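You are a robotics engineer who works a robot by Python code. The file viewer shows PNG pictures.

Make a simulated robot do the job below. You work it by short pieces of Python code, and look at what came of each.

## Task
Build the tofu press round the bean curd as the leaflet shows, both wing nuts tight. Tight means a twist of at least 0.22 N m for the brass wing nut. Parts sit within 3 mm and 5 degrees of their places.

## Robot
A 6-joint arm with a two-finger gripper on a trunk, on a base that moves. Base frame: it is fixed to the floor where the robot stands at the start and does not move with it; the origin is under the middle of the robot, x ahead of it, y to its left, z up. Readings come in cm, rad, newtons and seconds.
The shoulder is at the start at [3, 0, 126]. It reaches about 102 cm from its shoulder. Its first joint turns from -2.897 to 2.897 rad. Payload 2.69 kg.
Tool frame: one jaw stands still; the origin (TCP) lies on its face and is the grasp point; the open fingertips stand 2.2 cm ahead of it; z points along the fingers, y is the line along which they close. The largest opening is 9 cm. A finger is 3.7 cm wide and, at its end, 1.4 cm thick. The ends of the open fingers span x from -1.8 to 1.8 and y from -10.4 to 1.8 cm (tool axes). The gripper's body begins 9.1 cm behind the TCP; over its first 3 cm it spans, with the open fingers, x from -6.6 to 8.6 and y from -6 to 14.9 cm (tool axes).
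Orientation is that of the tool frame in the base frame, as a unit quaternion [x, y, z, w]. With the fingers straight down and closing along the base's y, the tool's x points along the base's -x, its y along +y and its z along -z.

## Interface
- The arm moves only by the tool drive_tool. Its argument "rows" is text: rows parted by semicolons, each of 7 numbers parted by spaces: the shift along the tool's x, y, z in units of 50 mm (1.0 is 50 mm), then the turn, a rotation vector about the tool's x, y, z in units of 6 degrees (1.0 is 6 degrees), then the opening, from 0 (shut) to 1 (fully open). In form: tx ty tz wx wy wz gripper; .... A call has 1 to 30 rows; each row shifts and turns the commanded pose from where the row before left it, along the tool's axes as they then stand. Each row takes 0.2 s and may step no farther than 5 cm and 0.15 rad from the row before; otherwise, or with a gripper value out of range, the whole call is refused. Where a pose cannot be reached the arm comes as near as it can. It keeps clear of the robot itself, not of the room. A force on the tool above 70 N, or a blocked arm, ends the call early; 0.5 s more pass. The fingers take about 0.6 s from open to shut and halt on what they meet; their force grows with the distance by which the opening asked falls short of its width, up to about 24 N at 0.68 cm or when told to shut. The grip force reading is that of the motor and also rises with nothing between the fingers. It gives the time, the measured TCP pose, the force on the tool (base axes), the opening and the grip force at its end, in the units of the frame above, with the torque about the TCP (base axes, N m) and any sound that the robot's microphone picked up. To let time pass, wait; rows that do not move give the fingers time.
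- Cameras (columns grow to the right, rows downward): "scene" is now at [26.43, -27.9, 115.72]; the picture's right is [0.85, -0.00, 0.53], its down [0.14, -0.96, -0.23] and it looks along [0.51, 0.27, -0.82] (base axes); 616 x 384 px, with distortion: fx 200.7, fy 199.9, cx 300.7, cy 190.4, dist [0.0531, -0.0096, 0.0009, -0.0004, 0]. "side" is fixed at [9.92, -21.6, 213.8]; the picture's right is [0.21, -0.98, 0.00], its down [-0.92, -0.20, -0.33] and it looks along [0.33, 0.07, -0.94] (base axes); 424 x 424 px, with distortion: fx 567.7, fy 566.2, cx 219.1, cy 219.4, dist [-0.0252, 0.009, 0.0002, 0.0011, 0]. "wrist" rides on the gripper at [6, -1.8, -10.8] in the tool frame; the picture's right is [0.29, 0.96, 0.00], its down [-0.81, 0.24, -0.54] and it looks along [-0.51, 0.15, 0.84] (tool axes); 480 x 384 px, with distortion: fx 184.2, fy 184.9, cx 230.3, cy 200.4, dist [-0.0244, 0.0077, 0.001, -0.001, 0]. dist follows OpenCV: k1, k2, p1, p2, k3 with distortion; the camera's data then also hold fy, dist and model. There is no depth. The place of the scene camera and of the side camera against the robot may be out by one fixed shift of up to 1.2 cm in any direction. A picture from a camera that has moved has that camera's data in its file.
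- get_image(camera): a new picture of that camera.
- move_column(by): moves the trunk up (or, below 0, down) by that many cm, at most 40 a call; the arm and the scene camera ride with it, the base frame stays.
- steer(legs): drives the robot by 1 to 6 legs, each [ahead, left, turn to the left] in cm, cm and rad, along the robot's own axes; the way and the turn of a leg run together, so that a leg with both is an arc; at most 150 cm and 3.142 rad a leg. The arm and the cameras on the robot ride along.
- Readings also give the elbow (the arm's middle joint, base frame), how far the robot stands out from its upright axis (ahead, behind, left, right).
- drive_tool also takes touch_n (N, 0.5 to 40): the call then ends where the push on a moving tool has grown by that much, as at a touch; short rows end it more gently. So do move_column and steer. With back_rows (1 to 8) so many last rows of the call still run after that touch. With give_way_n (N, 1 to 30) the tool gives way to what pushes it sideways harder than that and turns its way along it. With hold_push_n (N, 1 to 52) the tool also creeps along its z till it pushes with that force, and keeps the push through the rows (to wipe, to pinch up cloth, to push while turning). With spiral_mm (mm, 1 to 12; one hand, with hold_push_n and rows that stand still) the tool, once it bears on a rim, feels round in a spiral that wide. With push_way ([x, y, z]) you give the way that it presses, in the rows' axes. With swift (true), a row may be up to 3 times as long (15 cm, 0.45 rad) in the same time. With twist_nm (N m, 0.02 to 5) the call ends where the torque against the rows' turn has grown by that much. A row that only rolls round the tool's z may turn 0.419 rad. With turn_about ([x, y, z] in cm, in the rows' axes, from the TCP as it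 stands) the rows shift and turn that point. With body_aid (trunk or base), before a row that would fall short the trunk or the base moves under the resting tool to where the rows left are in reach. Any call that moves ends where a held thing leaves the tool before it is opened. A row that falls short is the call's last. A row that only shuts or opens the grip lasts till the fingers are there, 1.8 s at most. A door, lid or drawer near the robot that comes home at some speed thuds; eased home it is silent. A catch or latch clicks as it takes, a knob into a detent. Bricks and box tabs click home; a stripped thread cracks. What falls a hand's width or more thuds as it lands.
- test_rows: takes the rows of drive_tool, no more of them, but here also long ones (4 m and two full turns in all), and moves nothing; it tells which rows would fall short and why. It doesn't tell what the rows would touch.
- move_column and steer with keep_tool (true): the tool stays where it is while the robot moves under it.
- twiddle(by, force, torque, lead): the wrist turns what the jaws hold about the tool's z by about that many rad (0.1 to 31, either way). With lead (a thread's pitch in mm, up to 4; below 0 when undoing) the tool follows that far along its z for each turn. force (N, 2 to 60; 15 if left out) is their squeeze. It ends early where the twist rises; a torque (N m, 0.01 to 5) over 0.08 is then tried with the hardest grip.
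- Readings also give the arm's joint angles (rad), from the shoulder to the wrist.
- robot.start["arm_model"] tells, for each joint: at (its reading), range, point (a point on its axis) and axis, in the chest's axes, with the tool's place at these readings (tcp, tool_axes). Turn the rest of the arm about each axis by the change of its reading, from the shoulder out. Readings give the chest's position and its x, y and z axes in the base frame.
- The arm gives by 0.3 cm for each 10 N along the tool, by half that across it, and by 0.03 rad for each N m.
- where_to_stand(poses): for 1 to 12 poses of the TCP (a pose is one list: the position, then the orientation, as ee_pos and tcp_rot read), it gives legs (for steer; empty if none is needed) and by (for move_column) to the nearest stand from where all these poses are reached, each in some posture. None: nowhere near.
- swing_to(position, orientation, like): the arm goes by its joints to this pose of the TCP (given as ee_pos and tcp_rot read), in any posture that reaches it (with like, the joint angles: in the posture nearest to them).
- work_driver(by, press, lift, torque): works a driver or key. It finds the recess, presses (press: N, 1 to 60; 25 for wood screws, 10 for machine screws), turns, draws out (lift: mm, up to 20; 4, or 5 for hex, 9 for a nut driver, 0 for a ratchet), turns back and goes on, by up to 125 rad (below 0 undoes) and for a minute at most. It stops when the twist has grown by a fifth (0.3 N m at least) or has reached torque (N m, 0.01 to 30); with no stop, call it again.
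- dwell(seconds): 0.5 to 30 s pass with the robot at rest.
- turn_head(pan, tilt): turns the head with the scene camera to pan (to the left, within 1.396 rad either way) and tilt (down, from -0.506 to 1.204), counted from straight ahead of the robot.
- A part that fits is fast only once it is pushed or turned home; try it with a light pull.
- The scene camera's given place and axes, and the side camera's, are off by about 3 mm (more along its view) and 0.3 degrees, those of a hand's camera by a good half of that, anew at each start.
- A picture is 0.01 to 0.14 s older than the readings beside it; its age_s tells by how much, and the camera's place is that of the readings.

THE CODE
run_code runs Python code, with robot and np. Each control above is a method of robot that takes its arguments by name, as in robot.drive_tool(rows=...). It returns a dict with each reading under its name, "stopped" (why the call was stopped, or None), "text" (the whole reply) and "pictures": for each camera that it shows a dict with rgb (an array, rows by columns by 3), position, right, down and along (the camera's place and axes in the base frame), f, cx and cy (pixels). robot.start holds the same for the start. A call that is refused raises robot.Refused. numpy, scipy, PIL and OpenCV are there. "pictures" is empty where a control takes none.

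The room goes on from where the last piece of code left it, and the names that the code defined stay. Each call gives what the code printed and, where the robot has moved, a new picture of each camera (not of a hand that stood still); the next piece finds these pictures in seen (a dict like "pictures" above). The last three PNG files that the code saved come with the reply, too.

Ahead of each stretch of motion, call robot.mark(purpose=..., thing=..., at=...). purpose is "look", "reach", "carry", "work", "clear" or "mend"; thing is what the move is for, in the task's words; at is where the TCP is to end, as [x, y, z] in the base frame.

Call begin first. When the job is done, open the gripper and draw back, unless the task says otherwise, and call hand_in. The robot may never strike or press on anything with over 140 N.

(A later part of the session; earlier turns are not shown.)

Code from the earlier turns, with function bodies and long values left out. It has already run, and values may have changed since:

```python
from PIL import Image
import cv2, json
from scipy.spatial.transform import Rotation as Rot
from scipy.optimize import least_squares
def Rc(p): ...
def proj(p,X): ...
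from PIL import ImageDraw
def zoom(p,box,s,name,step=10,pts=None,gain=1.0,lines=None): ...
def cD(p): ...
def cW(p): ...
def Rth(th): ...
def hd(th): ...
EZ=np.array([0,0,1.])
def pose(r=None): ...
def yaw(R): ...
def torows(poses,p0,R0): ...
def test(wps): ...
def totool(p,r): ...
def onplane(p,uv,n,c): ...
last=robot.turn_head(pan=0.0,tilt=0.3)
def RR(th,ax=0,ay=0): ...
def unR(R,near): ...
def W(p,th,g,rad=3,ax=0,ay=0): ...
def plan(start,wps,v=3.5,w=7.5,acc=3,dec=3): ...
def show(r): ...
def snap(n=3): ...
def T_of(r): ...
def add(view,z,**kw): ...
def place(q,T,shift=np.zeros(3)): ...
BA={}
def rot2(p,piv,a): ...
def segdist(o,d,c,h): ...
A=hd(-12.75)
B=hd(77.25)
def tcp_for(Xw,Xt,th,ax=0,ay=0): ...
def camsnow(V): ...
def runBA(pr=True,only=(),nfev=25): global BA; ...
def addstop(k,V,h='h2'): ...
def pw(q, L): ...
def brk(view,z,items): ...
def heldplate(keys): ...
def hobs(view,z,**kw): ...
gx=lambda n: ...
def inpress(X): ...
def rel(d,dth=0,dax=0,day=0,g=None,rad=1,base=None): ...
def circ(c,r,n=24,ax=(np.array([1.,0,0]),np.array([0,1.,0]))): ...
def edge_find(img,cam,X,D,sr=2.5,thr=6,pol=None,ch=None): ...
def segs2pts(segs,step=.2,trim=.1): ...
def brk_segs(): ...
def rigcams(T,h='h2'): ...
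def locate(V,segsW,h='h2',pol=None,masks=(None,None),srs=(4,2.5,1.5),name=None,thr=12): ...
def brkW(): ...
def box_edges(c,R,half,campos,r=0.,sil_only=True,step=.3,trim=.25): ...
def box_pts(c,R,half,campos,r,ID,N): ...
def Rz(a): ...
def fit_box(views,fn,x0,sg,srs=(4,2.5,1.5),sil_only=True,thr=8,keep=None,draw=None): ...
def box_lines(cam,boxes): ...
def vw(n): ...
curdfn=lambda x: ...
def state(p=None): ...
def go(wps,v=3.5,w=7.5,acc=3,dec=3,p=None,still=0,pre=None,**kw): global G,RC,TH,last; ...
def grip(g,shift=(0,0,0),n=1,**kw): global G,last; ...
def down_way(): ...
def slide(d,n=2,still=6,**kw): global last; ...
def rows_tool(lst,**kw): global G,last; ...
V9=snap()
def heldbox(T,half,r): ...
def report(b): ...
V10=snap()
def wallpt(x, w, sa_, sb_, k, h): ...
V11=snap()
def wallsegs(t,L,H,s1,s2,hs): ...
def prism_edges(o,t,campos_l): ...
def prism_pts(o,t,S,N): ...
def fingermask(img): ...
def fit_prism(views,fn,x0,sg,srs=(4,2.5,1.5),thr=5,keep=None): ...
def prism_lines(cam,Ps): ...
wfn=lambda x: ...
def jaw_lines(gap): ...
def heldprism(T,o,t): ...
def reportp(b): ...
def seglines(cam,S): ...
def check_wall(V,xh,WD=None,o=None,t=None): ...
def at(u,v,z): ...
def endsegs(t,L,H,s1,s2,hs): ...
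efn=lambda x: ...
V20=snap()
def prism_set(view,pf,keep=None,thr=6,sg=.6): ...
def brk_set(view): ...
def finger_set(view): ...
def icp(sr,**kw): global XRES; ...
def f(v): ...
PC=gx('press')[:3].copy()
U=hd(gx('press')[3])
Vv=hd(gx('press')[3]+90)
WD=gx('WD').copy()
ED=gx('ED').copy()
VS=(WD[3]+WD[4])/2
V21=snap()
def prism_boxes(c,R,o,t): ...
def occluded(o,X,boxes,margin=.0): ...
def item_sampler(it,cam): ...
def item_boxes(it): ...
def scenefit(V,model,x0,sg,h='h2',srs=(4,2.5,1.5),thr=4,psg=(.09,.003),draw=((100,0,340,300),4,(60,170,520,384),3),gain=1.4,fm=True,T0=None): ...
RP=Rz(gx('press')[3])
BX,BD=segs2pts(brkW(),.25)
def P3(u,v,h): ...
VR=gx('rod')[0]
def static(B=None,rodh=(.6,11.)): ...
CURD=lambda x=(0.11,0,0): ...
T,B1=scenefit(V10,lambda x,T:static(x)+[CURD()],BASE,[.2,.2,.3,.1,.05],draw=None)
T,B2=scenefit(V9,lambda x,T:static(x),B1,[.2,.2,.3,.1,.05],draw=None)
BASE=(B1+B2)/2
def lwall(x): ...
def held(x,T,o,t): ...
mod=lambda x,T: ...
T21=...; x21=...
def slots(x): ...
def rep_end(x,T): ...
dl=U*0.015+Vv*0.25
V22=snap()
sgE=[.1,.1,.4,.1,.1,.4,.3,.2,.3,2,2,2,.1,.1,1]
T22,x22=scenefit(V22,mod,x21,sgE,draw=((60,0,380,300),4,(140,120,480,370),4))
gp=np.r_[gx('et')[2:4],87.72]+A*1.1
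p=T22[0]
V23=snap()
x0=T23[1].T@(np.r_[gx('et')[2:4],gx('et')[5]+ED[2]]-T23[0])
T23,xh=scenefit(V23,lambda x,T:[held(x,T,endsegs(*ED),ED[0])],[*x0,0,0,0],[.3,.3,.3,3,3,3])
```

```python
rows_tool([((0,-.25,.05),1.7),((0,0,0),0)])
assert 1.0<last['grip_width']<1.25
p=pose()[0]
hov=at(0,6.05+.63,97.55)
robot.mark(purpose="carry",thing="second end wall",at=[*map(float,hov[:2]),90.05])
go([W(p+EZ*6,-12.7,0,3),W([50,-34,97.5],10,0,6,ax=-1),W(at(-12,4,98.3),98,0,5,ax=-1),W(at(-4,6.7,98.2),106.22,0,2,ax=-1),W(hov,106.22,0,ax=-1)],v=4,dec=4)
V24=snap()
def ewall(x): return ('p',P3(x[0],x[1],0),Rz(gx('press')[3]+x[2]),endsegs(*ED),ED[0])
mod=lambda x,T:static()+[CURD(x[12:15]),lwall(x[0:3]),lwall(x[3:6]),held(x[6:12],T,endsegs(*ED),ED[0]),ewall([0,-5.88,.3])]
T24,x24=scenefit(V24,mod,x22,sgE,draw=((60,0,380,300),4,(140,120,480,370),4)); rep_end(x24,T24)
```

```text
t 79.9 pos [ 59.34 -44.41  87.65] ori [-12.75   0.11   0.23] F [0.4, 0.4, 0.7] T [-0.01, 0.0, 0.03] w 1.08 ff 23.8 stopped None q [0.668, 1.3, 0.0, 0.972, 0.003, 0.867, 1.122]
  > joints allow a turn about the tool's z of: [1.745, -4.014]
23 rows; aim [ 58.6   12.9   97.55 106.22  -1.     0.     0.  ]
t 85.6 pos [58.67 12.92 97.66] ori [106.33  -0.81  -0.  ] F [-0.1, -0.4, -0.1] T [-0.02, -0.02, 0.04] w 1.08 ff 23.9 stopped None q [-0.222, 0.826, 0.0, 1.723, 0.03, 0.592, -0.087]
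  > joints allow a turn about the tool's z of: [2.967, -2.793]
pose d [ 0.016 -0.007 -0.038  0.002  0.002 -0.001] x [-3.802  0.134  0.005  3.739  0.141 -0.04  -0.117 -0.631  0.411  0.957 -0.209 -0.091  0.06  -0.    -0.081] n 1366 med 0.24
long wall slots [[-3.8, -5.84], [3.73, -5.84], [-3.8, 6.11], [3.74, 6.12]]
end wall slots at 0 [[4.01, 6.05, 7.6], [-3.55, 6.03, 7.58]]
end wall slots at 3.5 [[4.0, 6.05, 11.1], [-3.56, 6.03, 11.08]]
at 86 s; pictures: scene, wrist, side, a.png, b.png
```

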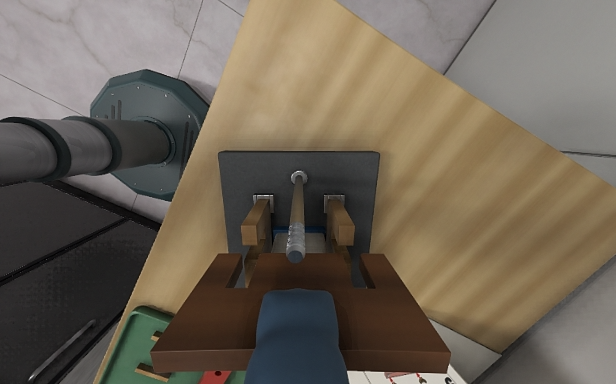

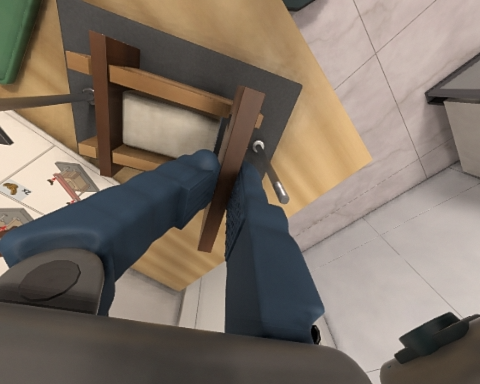

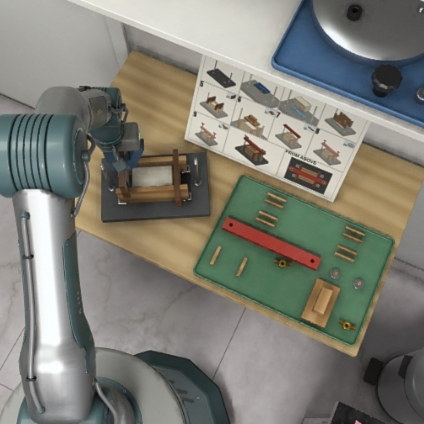

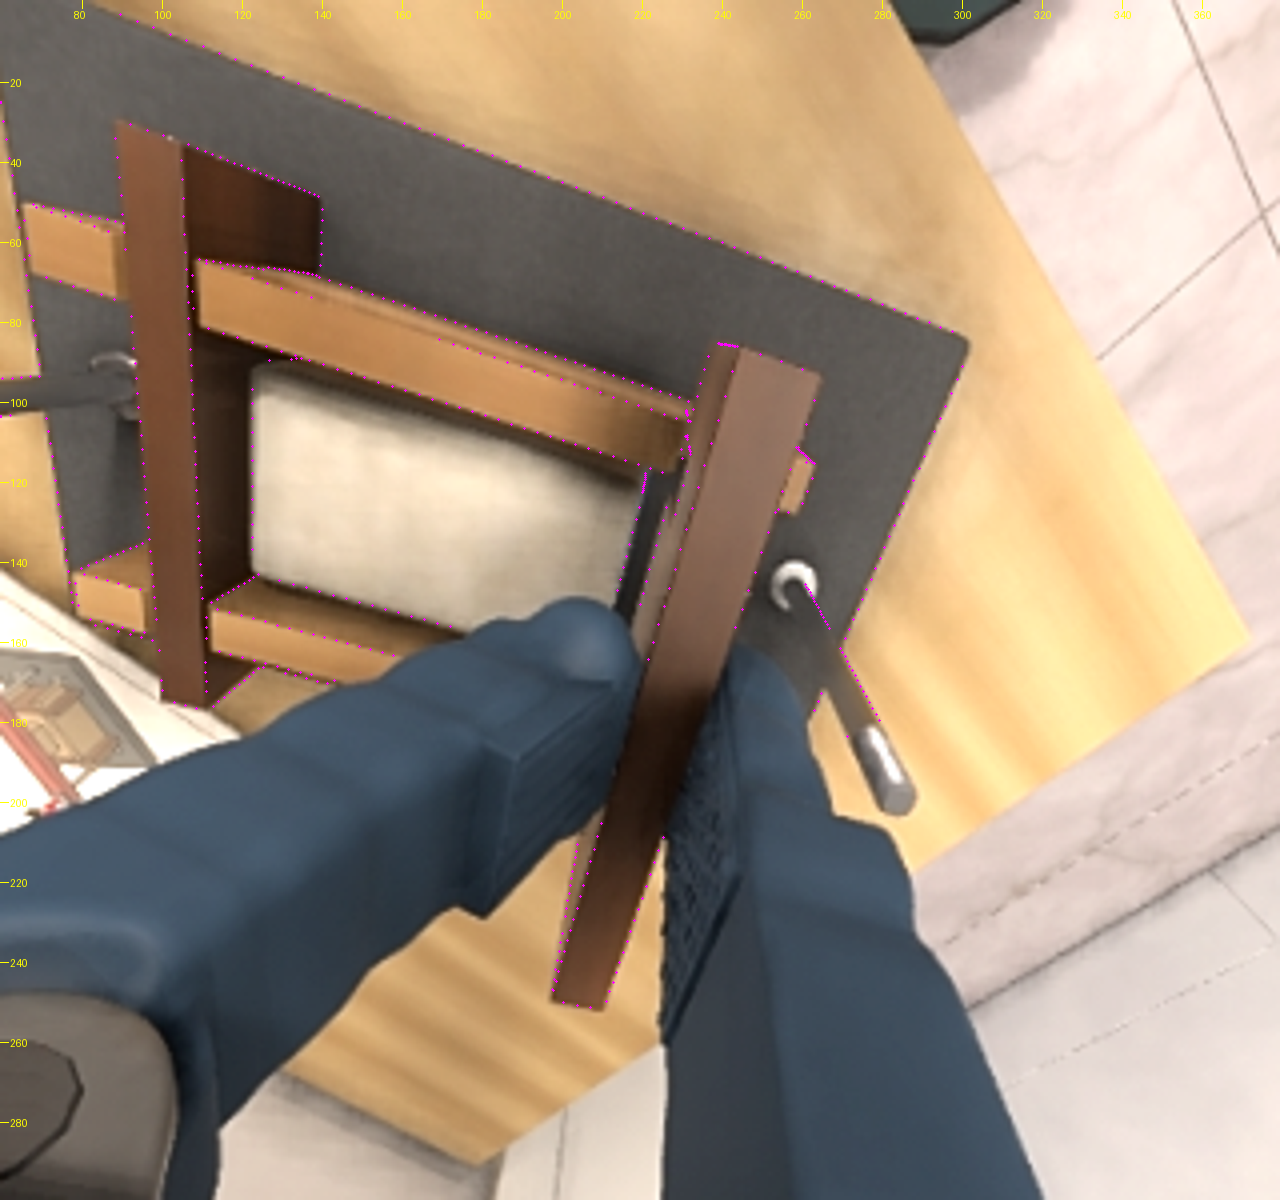

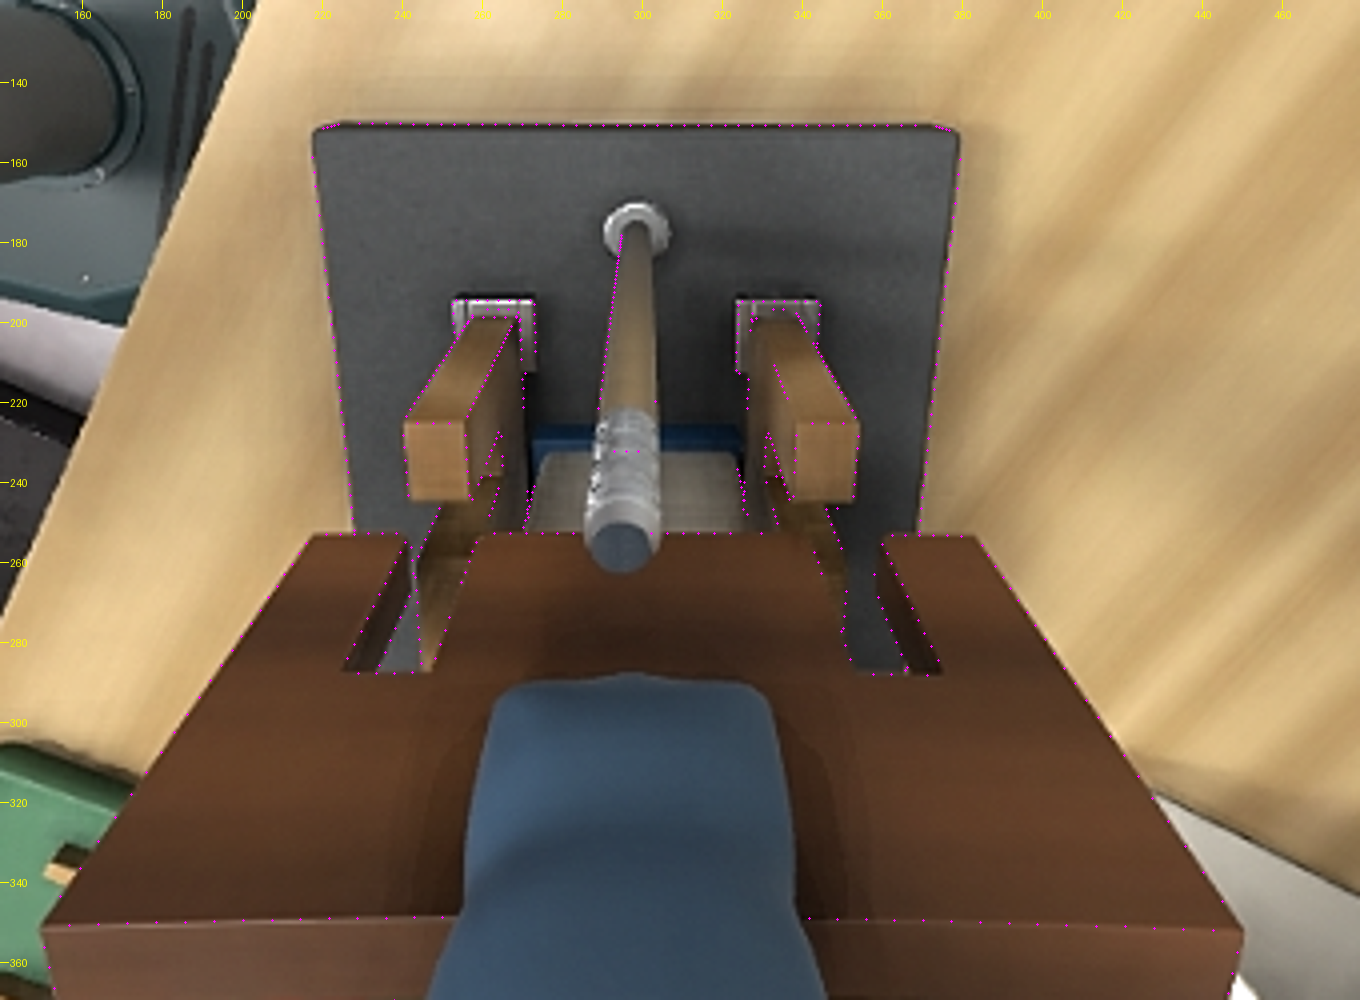

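```python
dl=-U*0.26+Vv*0.04
go([rel(dl-EZ*.4,0,rad=.1),rel(dl-EZ*7.8,0)],v=.5,acc=1,dec=2,touch_n=6)
V25=snap()
T25,x25=scenefit(V25,mod,x24,sgE,draw=((60,0,380,300),4,(140,120,480,370),4)); rep_end(x25,T25)
```

```text
17 rows; aim [ 58.41  12.89  89.86 106.22  -1.     0.     0.  ]
t 89.8 pos [58.41 12.93 89.91] ori [106.33  -0.71   0.13] F [0.3, -0.6, 1.4] T [-0.07, 0.04, 0.01] w 1.08 ff 24.0 stopped stopped in row 17: the force on the tool changed by as much as was asked; the commanded pose now lies on the row's line, as far along as the tool got q [-0.223, 0.974, 0.0, 1.689, 0.031, 0.478, -0.089]
  > joints allow a turn about the tool's z of: [2.967, -2.793]
  > stopped in row 17: the force on the tool changed by as much as was asked; the commanded pose now lies on the row's line, as far along as the tool got
pose d [ 0.007 -0.044  0.106  0.003  0.    -0.002] x [-3.817  0.057 -0.046  3.731  0.121 -0.114 -0.122 -0.619  0.4    1.181 -0.134 -0.11   0.11  -0.06  -0.048] n 990 med 0.2
long wall slots [[-3.82, -5.92], [3.72, -5.86], [-3.81, 6.03], [3.74, 6.1]]
end wall slots at 0 [[3.73, 6.07, -0.0], [-3.83, 6.06, -0.01]]
end wall slots at 3.5 [[3.73, 6.09, 3.49], [-3.83, 6.08, 3.49]]
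at 90 s; pictures: scene, wrist, side, a.png, b.png
```

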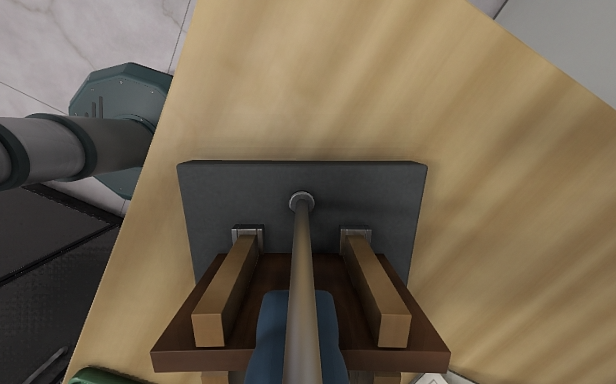

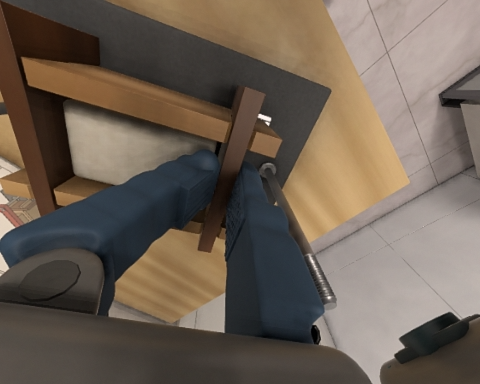

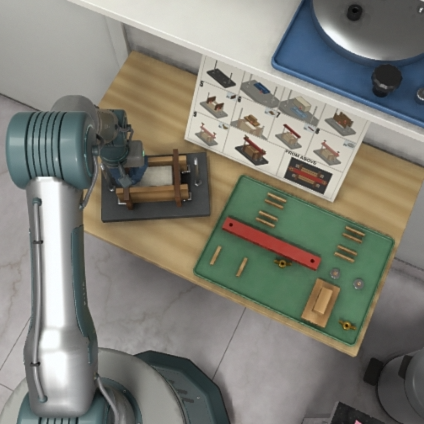

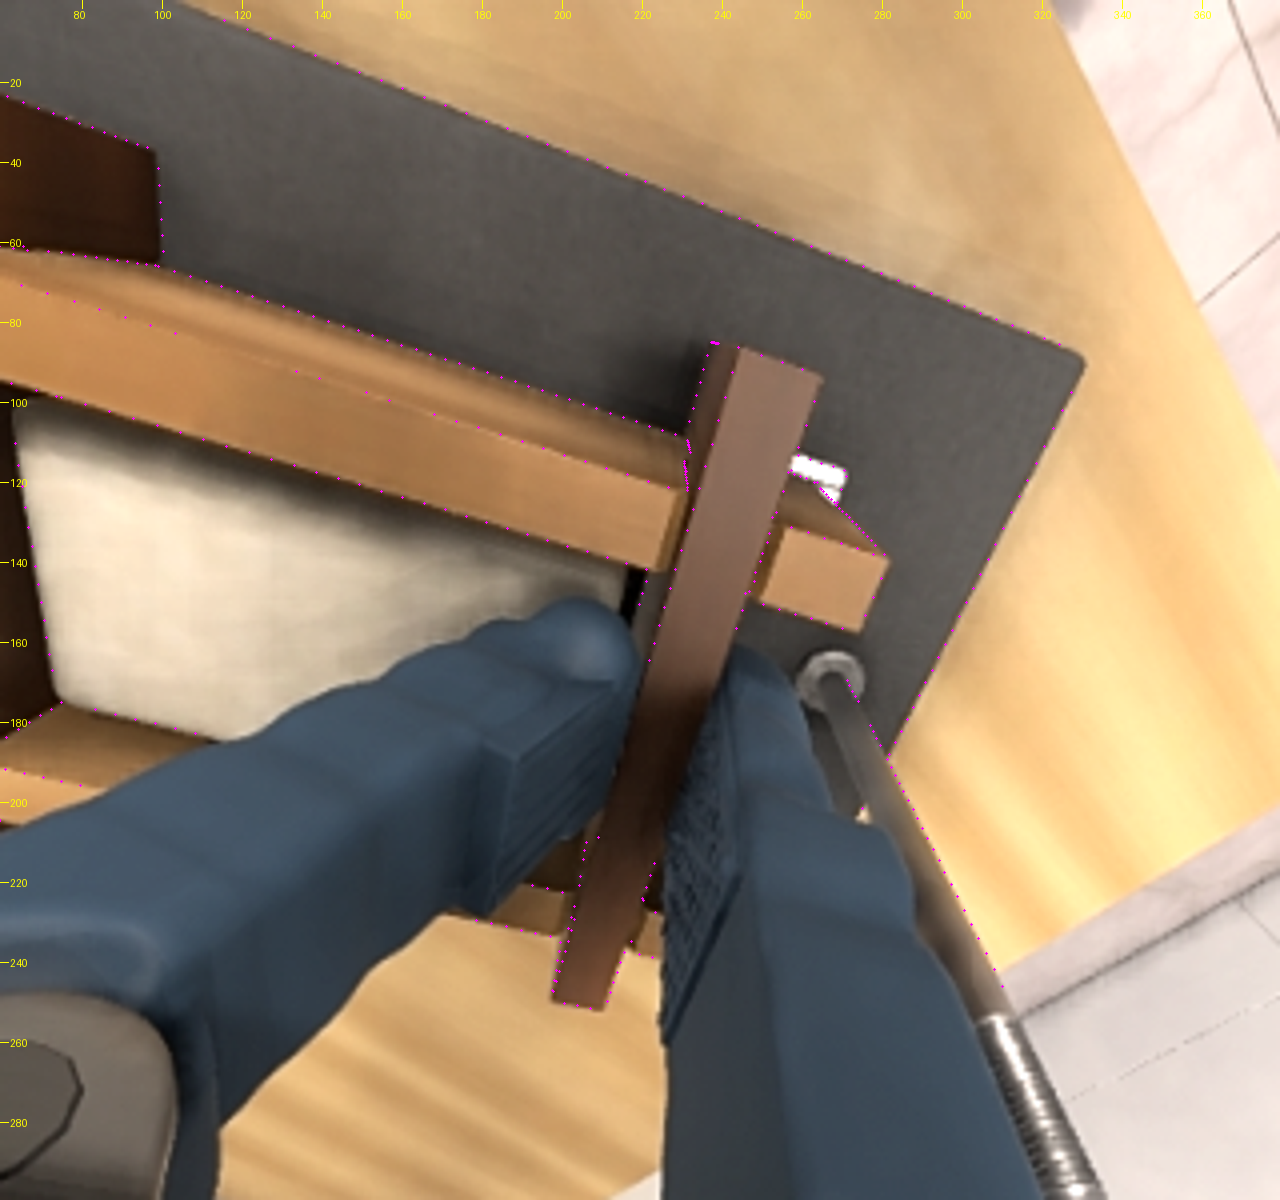

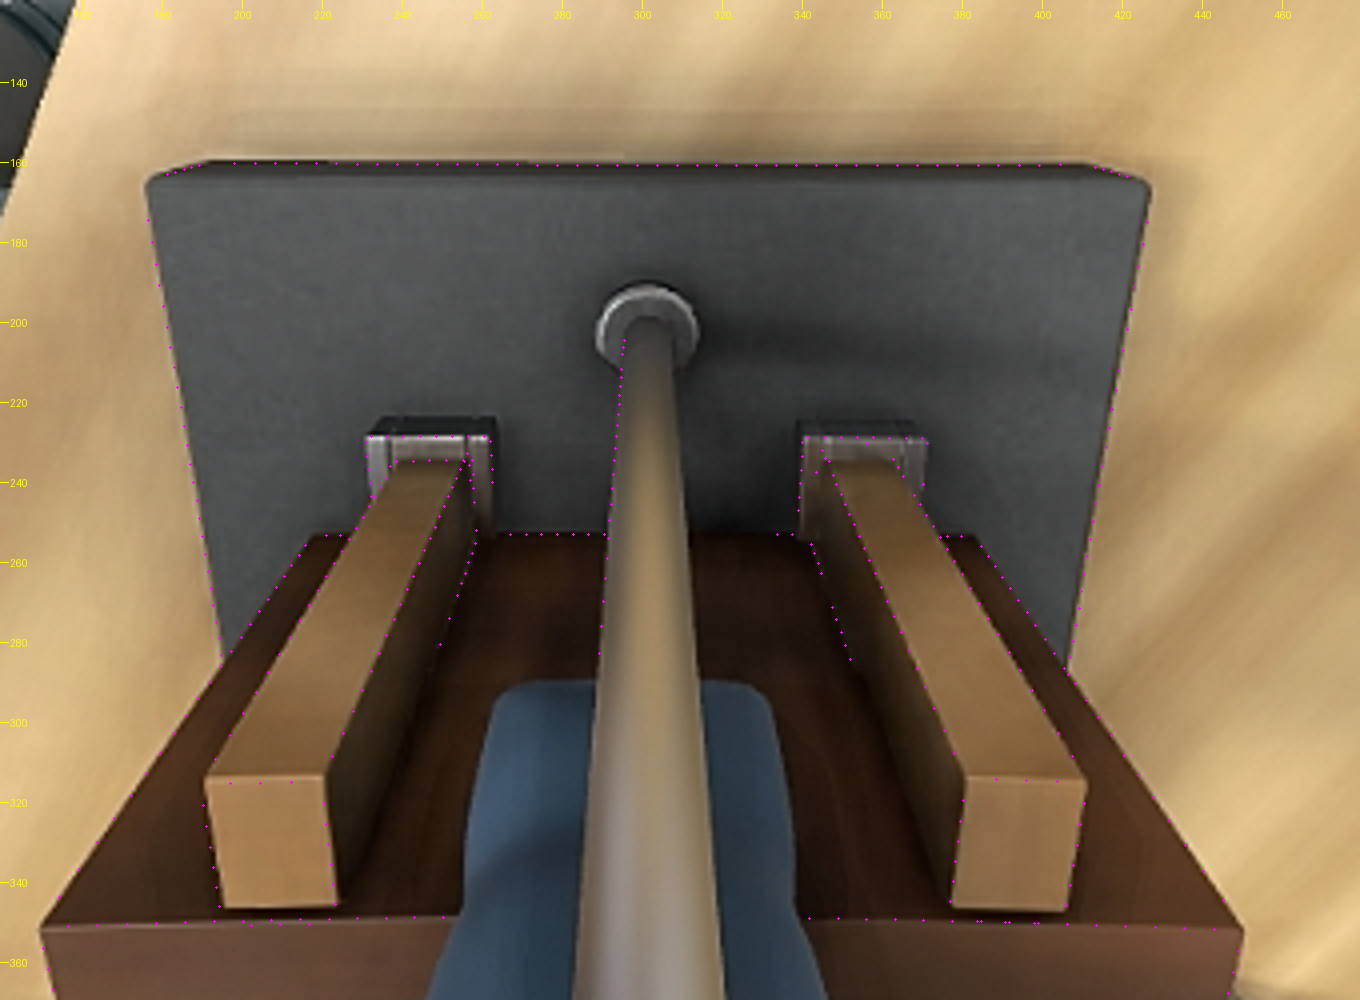

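```python
FC=np.mean([BA['P'][k] for k in('folh1','folh2','folh3','folh4')],0); print(FC)
gp=FC+B*(1.23+.55)+EZ*.25
robot.mark(purpose="clear",thing="second end wall",at=[58.4,13.2,95.5])
grip(1.8)
robot.mark(purpose="reach",thing="follower (wooden lid)",at=[float(x) for x in gp])
p=T25[0]
go([W(p+Vv*.25+EZ*.7,106.2,2.0,.3,ax=-1),W(p+Vv*.25+EZ*5,106.2,2.2,2,ax=-1),W(at(-9,5.5,95.3),104,2.6,4),W([44,-22,92.5],84,3.6,8),W(gp+EZ*4.8,77.3,3.6,3.2),W(gp,77.3,3.6)],p=p,v=4.2,acc=4,dec=4)
V26=snap()
T26=pose(); x0=T26[1].T@(FC-T26[0]); print(x0)
FD=np.array([10.35,5.87,.97,5.9,2.45,2.97])
def follower(x,T,FD):
    p,R=T; Rr=R@Rot.from_rotvec(np.radians(x[3:6])).as_matrix(); top=p+R@x[:3]
    return [('b',top+Rr[:,2]*FD[5]/2,Rr,FD[3:6]/2,.08),('b',top+Rr[:,2]*(FD[5]+FD[2]/2),Rr,FD[0:3]/2,.08)]
T26,xf=scenefit(V26,lambda x,T:follower(x,T,x[6:]),[*x0,0,0,0,*FD],[.3,.3,.3,1,1,2]+[.1]*6,draw=((100,40,340,280),5,(140,200,480,384),4))
```

```text
[ 40.32461942 -39.14896757  84.38570304]
t 90.6 pos [58.43 12.93 89.9 ] ori [106.33  -0.84   0.23] F [0.5, 0.4, -0.9] T [0.02, 0.0, 0.04] w 1.79 ff 0.1 stopped None q [-0.223, 0.974, 0.0, 1.688, 0.03, 0.48, -0.089]
  > mean force: [-0.04, -0.47, 0.34]
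  > joints allow a turn about the tool's z of: [2.967, -2.793]
19 rows; aim [ 40.72 -37.41  84.64  77.3    0.     0.     3.6 ]
t 95.5 pos [ 40.63 -37.32  84.61] ori [77.37  0.13  0.1 ] F [0.5, 0.3, 0.1] T [-0.02, -0.04, -0.01] w 3.6 ff 0.0 stopped None q [0.782, 1.047, 0.0, 1.772, -0.007, 0.319, -0.557]
  > joints allow a turn about the tool's z of: [3.491, -2.443]
[-0.10231282 -1.85098463  0.22820341]
pose d [ 0.  0.  0. -0. -0.  0.] x [ 0.048 -1.847  0.069 -0.171 -0.114 -0.046 10.328  5.917  1.117  5.915  2.48   2.982] n 212 med 0.22
at 95 s; pictures: scene, wrist, side, a.png, b.png
```

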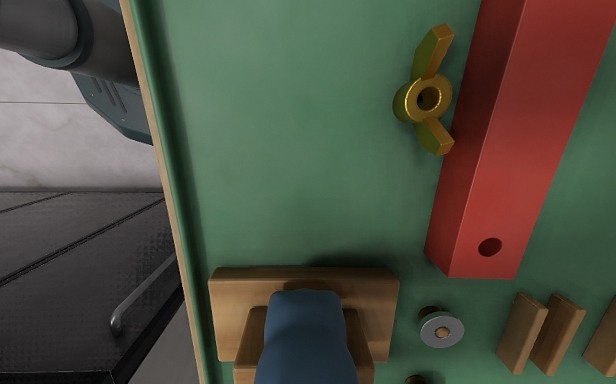

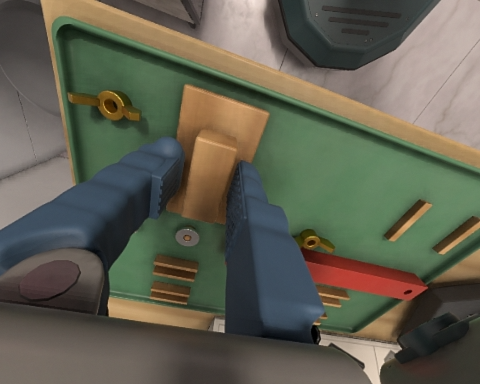

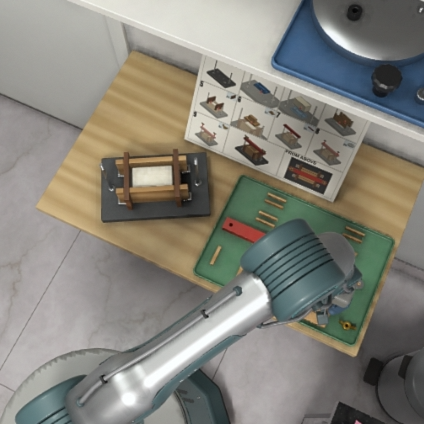

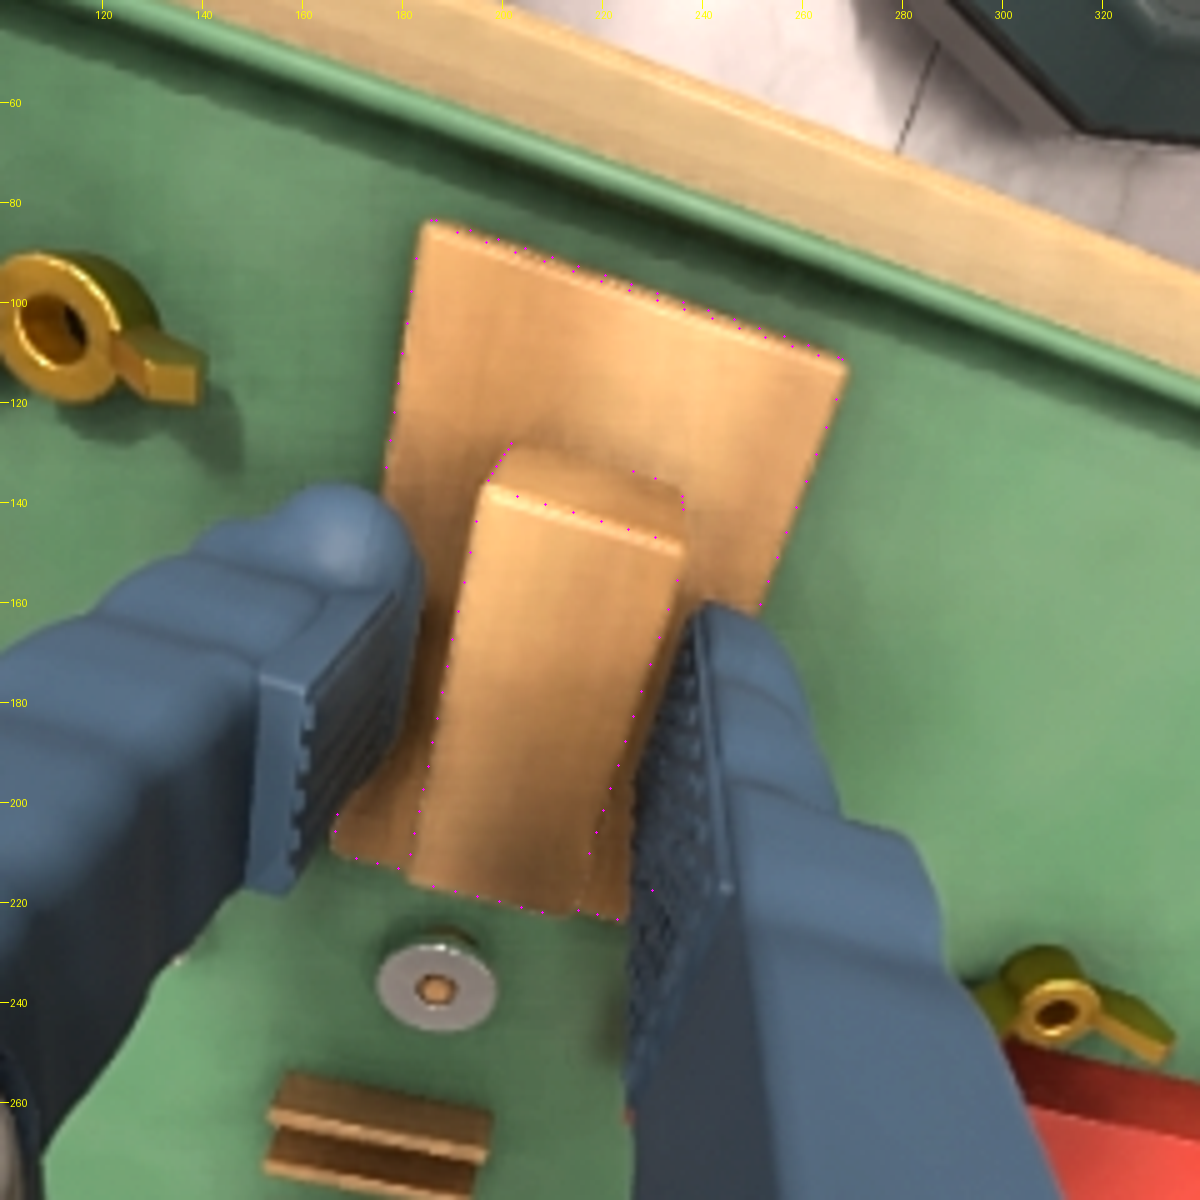

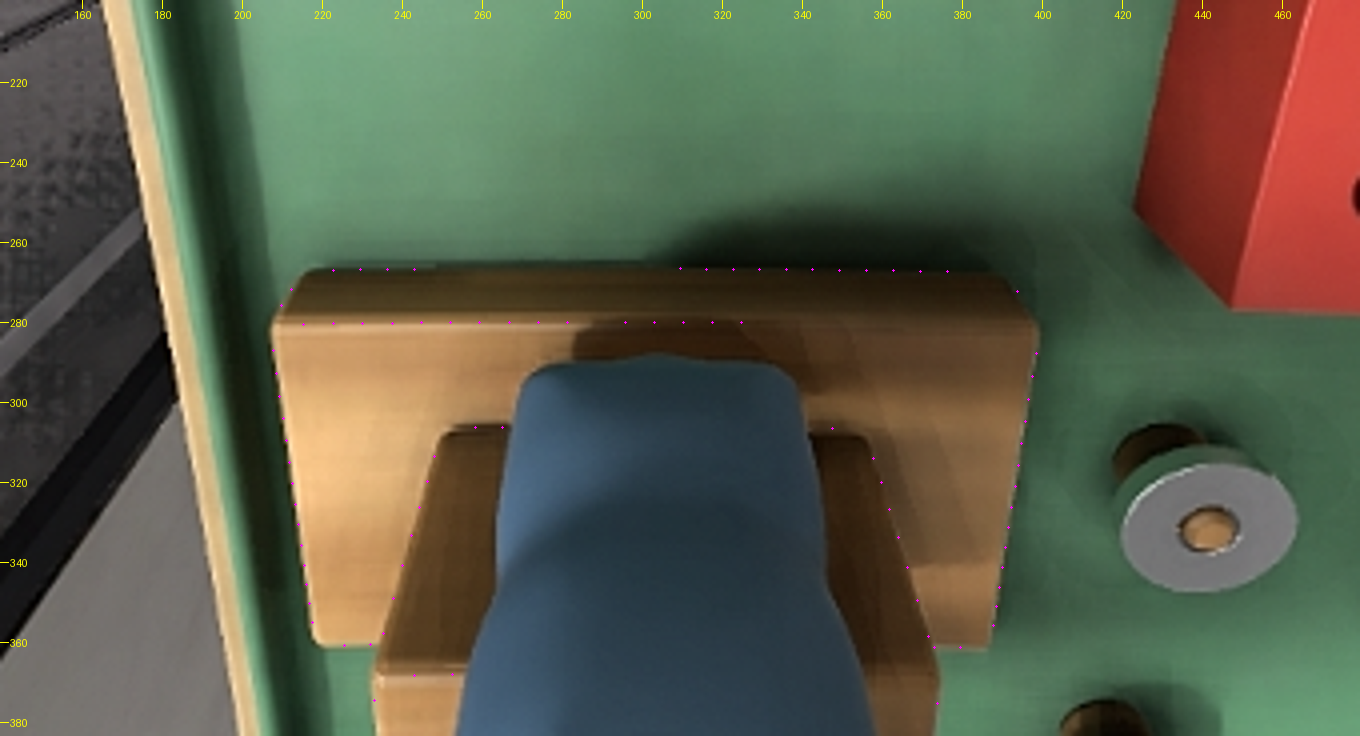

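```python
FD=xf[6:].copy()
rows_tool([((0,-.35,-.08),3.2),((0,-.23,-.02),2.9),((0,0,0),0)])
assert 2.2<last['grip_width']<2.6
p=pose()[0]
BC=np.array([-0.03,0.09])   # box centre in press coords
hov=at(BC[0]+1.28,BC[1]-.05,94.55)
robot.mark(purpose="carry",thing="follower (wooden lid)",at=[*map(float,hov[:2]),92.3])
go([W(p+EZ*6,77.3,0,4),W([44.5,-14,95],45,0,8),W(at(-11,0,95.6),19,0,5),W(at(-1,0,95.4),16.22,0,1.5,ax=-.5),W(hov,16.22,0,ax=-.5)],v=4.2,dec=4)
V27=snap()
def boxitems(x): return [lwall(x[0:3]),lwall(x[3:6]),ewall([x[6],x[7],x[8]]),ewall([x[9],x[10],x[11]])]
XB=np.array([-3.8,.08,0,3.74,.12,-.1,0,-5.88,.3,-.05,6.08,0]); sB=[.08,.1,.3]*4
mod=lambda x,T:static()+[CURD((.08,0,0))]+boxitems(x[6:])+follower(x,T,FD)
T27,x27=scenefit(V27,mod,[.05,-1.27,.17,0,0,0,*XB],[.3,.2,.3,2,2,2]+sB,draw=((60,0,380,300),4,(100,140,520,384),3.3))
def rep_f(x,T):
    _,c,R,h,r=follower(x,T,FD)[1]; b=c+R[:,2]*h[2]
    print('box centre',np.round([(x[6]+x[9])/2,(x[13]+x[16])/2],2),'plate bottom',np.round(inpress(b)[0],2),'corners',np.round(inpress([b+R[:,0]*h[0]*i+R[:,1]*h[1]*j for i in(-1,1) for j in(-1,1)]),2).tolist())
rep_f(x27,T27)
```

```text
t 96.6 pos [ 40.52 -37.98  84.64] ori [77.37  0.01  0.11] F [0.3, -1.2, 0.4] T [-0.04, 0.0, 0.01] w 2.54 ff 23.9 stopped None q [0.791, 1.047, 0.0, 1.761, -0.003, 0.332, -0.569]
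  > joints allow a turn about the tool's z of: [3.491, -2.443]
18 rows; aim [61.65  6.88 94.55 16.22 -0.5   0.    0.  ]
t 101.2 pos [61.81  7.03 94.55] ori [16.26 -0.25  0.05] F [0.1, -0.1, -0.5] T [0.03, -0.04, 0.03] w 2.54 ff 23.7 stopped None q [-0.115, 0.913, 0.0, 1.642, 0.002, 0.576, 1.401]
  > joints allow a turn about the tool's z of: [1.571, -4.363]
pose d [ 0.054 -0.202  0.021 -0.001 -0.001 -0.002] x [ 0.047 -1.361  0.18   0.129 -0.263 -0.261 -3.803  0.077  0.007  3.78   0.077 -0.042  0.048 -5.94   0.099 -0.021  6.068  0.132] n 1407 med 0.22
box centre [-0.01  0.06] plate bottom [ 0.09 -0.04  7.57] corners [[-2.84, -5.21, 7.59], [3.07, -5.19, 7.6], [-2.88, 5.11, 7.53], [3.03, 5.14, 7.55]]
at 101 s; pictures: scene, wrist, side, a.png, b.png
```

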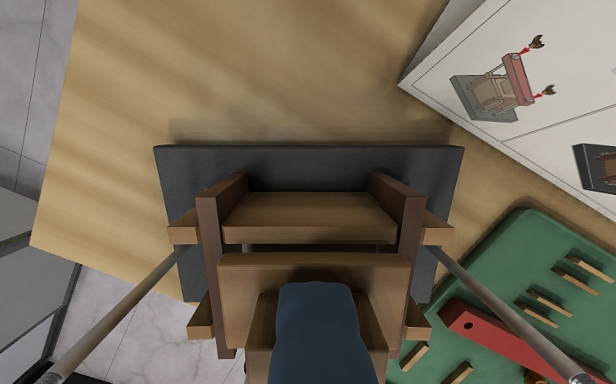

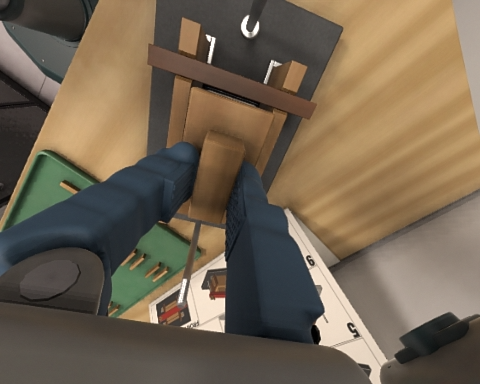

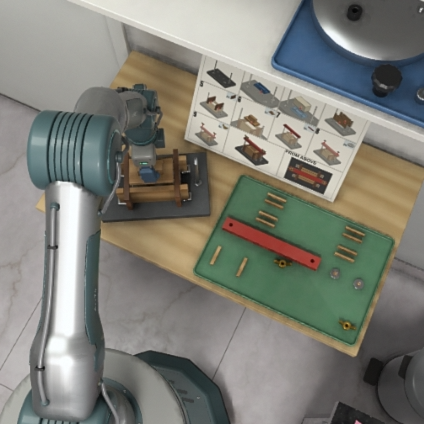

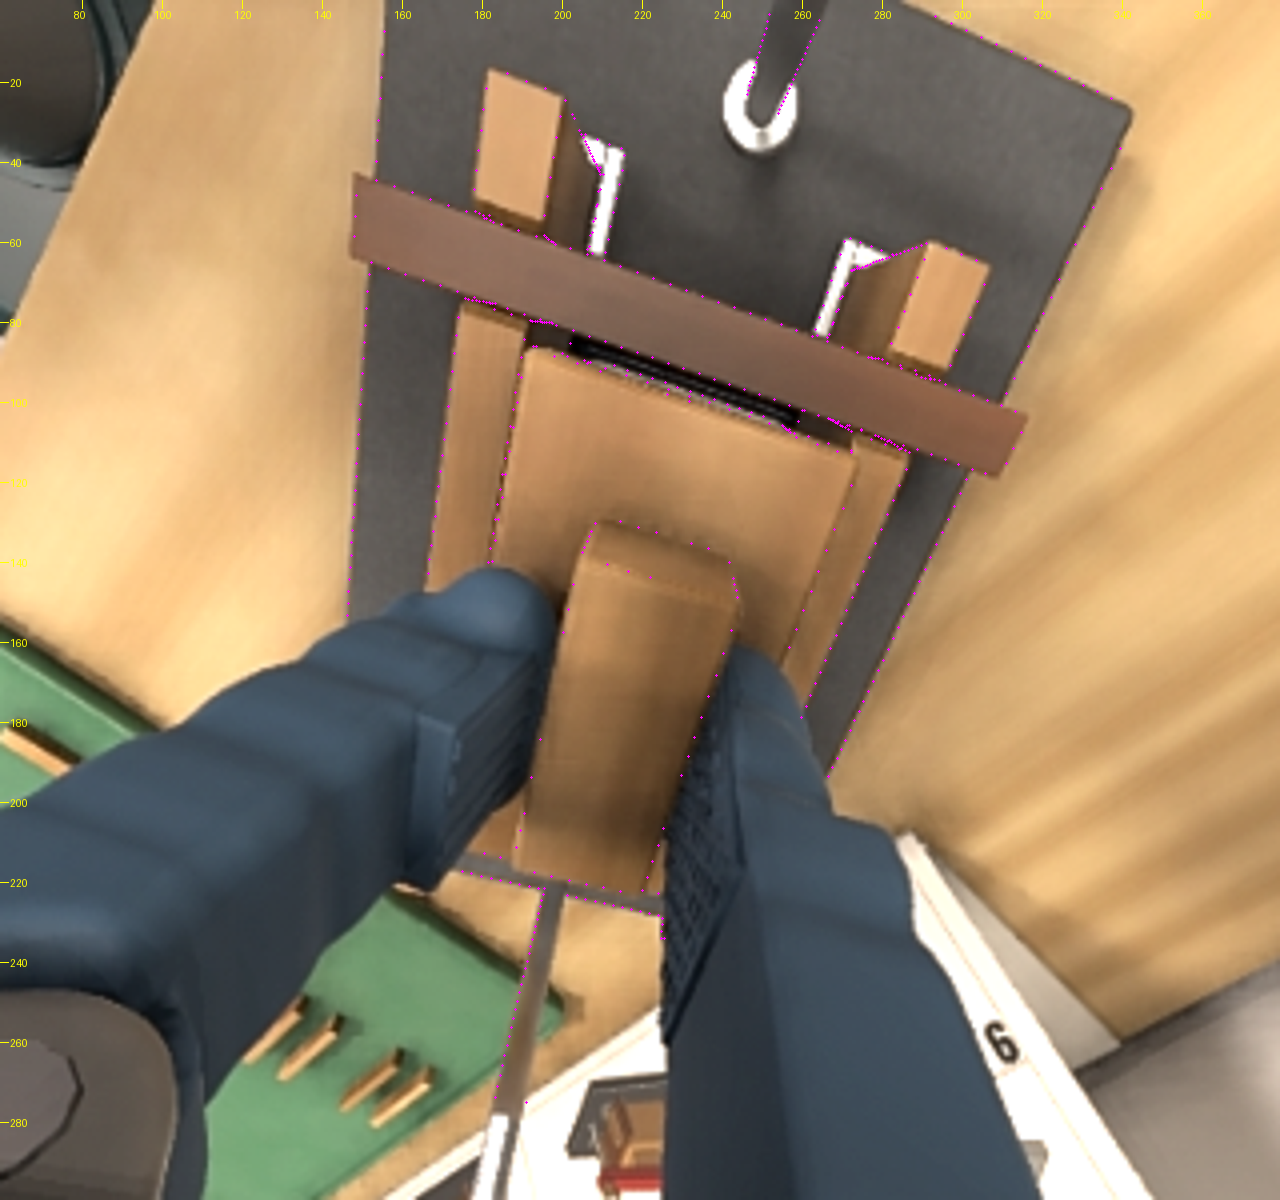

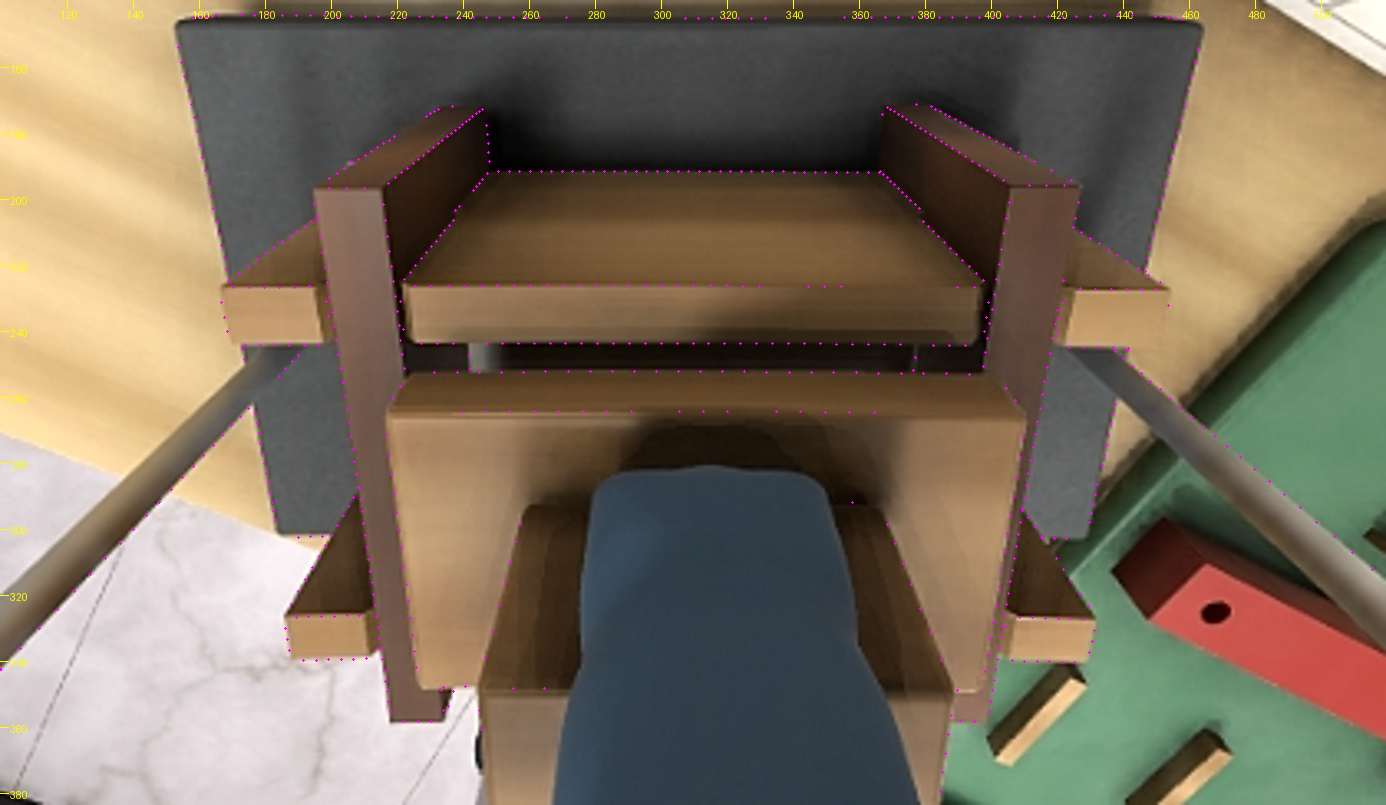

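```python
dl=-U*0.1+Vv*0.07
go([rel(dl-EZ*.4,0,rad=.1),rel(dl-EZ*2.45,0)],v=.5,acc=1,dec=2,touch_n=4)
V28=snap()
T28,x28=scenefit(V28,mod,x27,[.3,.2,.3,2,2,2]+sB,draw=((60,0,380,300),4,(100,140,520,384),3.3)); rep_f(x28,T28)
XB=x28[6:].copy()
# red bar from the earlier pictures
RD=np.array([23.9,2.98,1.87,VR,.46])
def bar(c,R,RD,holes=True):  # c: top centre, R[:,2] down
    its=[('b',c+R[:,2]*RD[2]/2,R,RD[:3]/2,.02)]
    if holes: its+=[('o',c+R[:,0]*s*RD[3],R,RD[4],20) for s in(-1,1)]
    return its
rc=(BA['P']['redH1']+BA['P']['redH2'])/2
mb=lambda x,T:bar(x[:3],Rth(x[3]),x[4:])
Tq,xr=scenefit(V11,mb,[*rc,-12.75,*RD],[.2,.2,.1,.5,.3,.1,.1,.1,.05],psg=(.02,.001),T0=BA['T']['11'],draw=None)
Tq,xr2=scenefit(V20,mb,xr,[.2,.2,.1,.5,.05,.05,.05,.05,.05],psg=(.02,.001),draw=None)
```

```text
7 rows; aim [61.69  7.07 92.1  16.22 -0.5   0.    0.  ]
t 103.2 pos [61.6   6.92 92.53] ori [16.26 -0.25  0.05] F [0.3, -0.1, -1.0] T [0.03, 0.0, 0.0] w 2.54 ff 23.8 stopped stopped in row 7: the force on the tool changed by as much as was asked; the commanded pose now lies on the row's line, as far along as the tool got q [-0.117, 0.951, 0.0, 1.635, 0.002, 0.545, 1.405]
  > joints allow a turn about the tool's z of: [1.571, -4.363]
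  > stopped in row 7: the force on the tool changed by as much as was asked; the commanded pose now lies on the row's line, as far along as the tool got
pose d [ 0.125  0.001 -0.029 -0.001 -0.001 -0.001] x [ 0.041 -1.333  0.194  0.795 -0.214 -0.167 -3.81   0.055 -0.1    3.778  0.079 -0.031  0.047 -5.936  0.064 -0.025  6.075  0.162] n 1395 med 0.22
box centre [-0.02  0.07] plate bottom [-0.03  0.08  5.49] corners [[-2.98, -5.09, 5.54], [2.94, -5.07, 5.48], [-3.0, 5.24, 5.49], [2.91, 5.25, 5.44]]
pose d [-0.     0.001 -0.004  0.    -0.    -0.   ] x [ 52.062 -24.973  82.398 -12.755  24.053   2.981   1.864  10.75    0.482] n 345 med 0.12
pose d [ 0.002 -0.     0.002  0.     0.    -0.   ] x [ 51.884 -24.926  82.337 -12.79   24.056   2.974   1.961  10.745   0.487] n 163 med 0.12
at 103 s; pictures: scene, wrist, side, a.png, b.png
```

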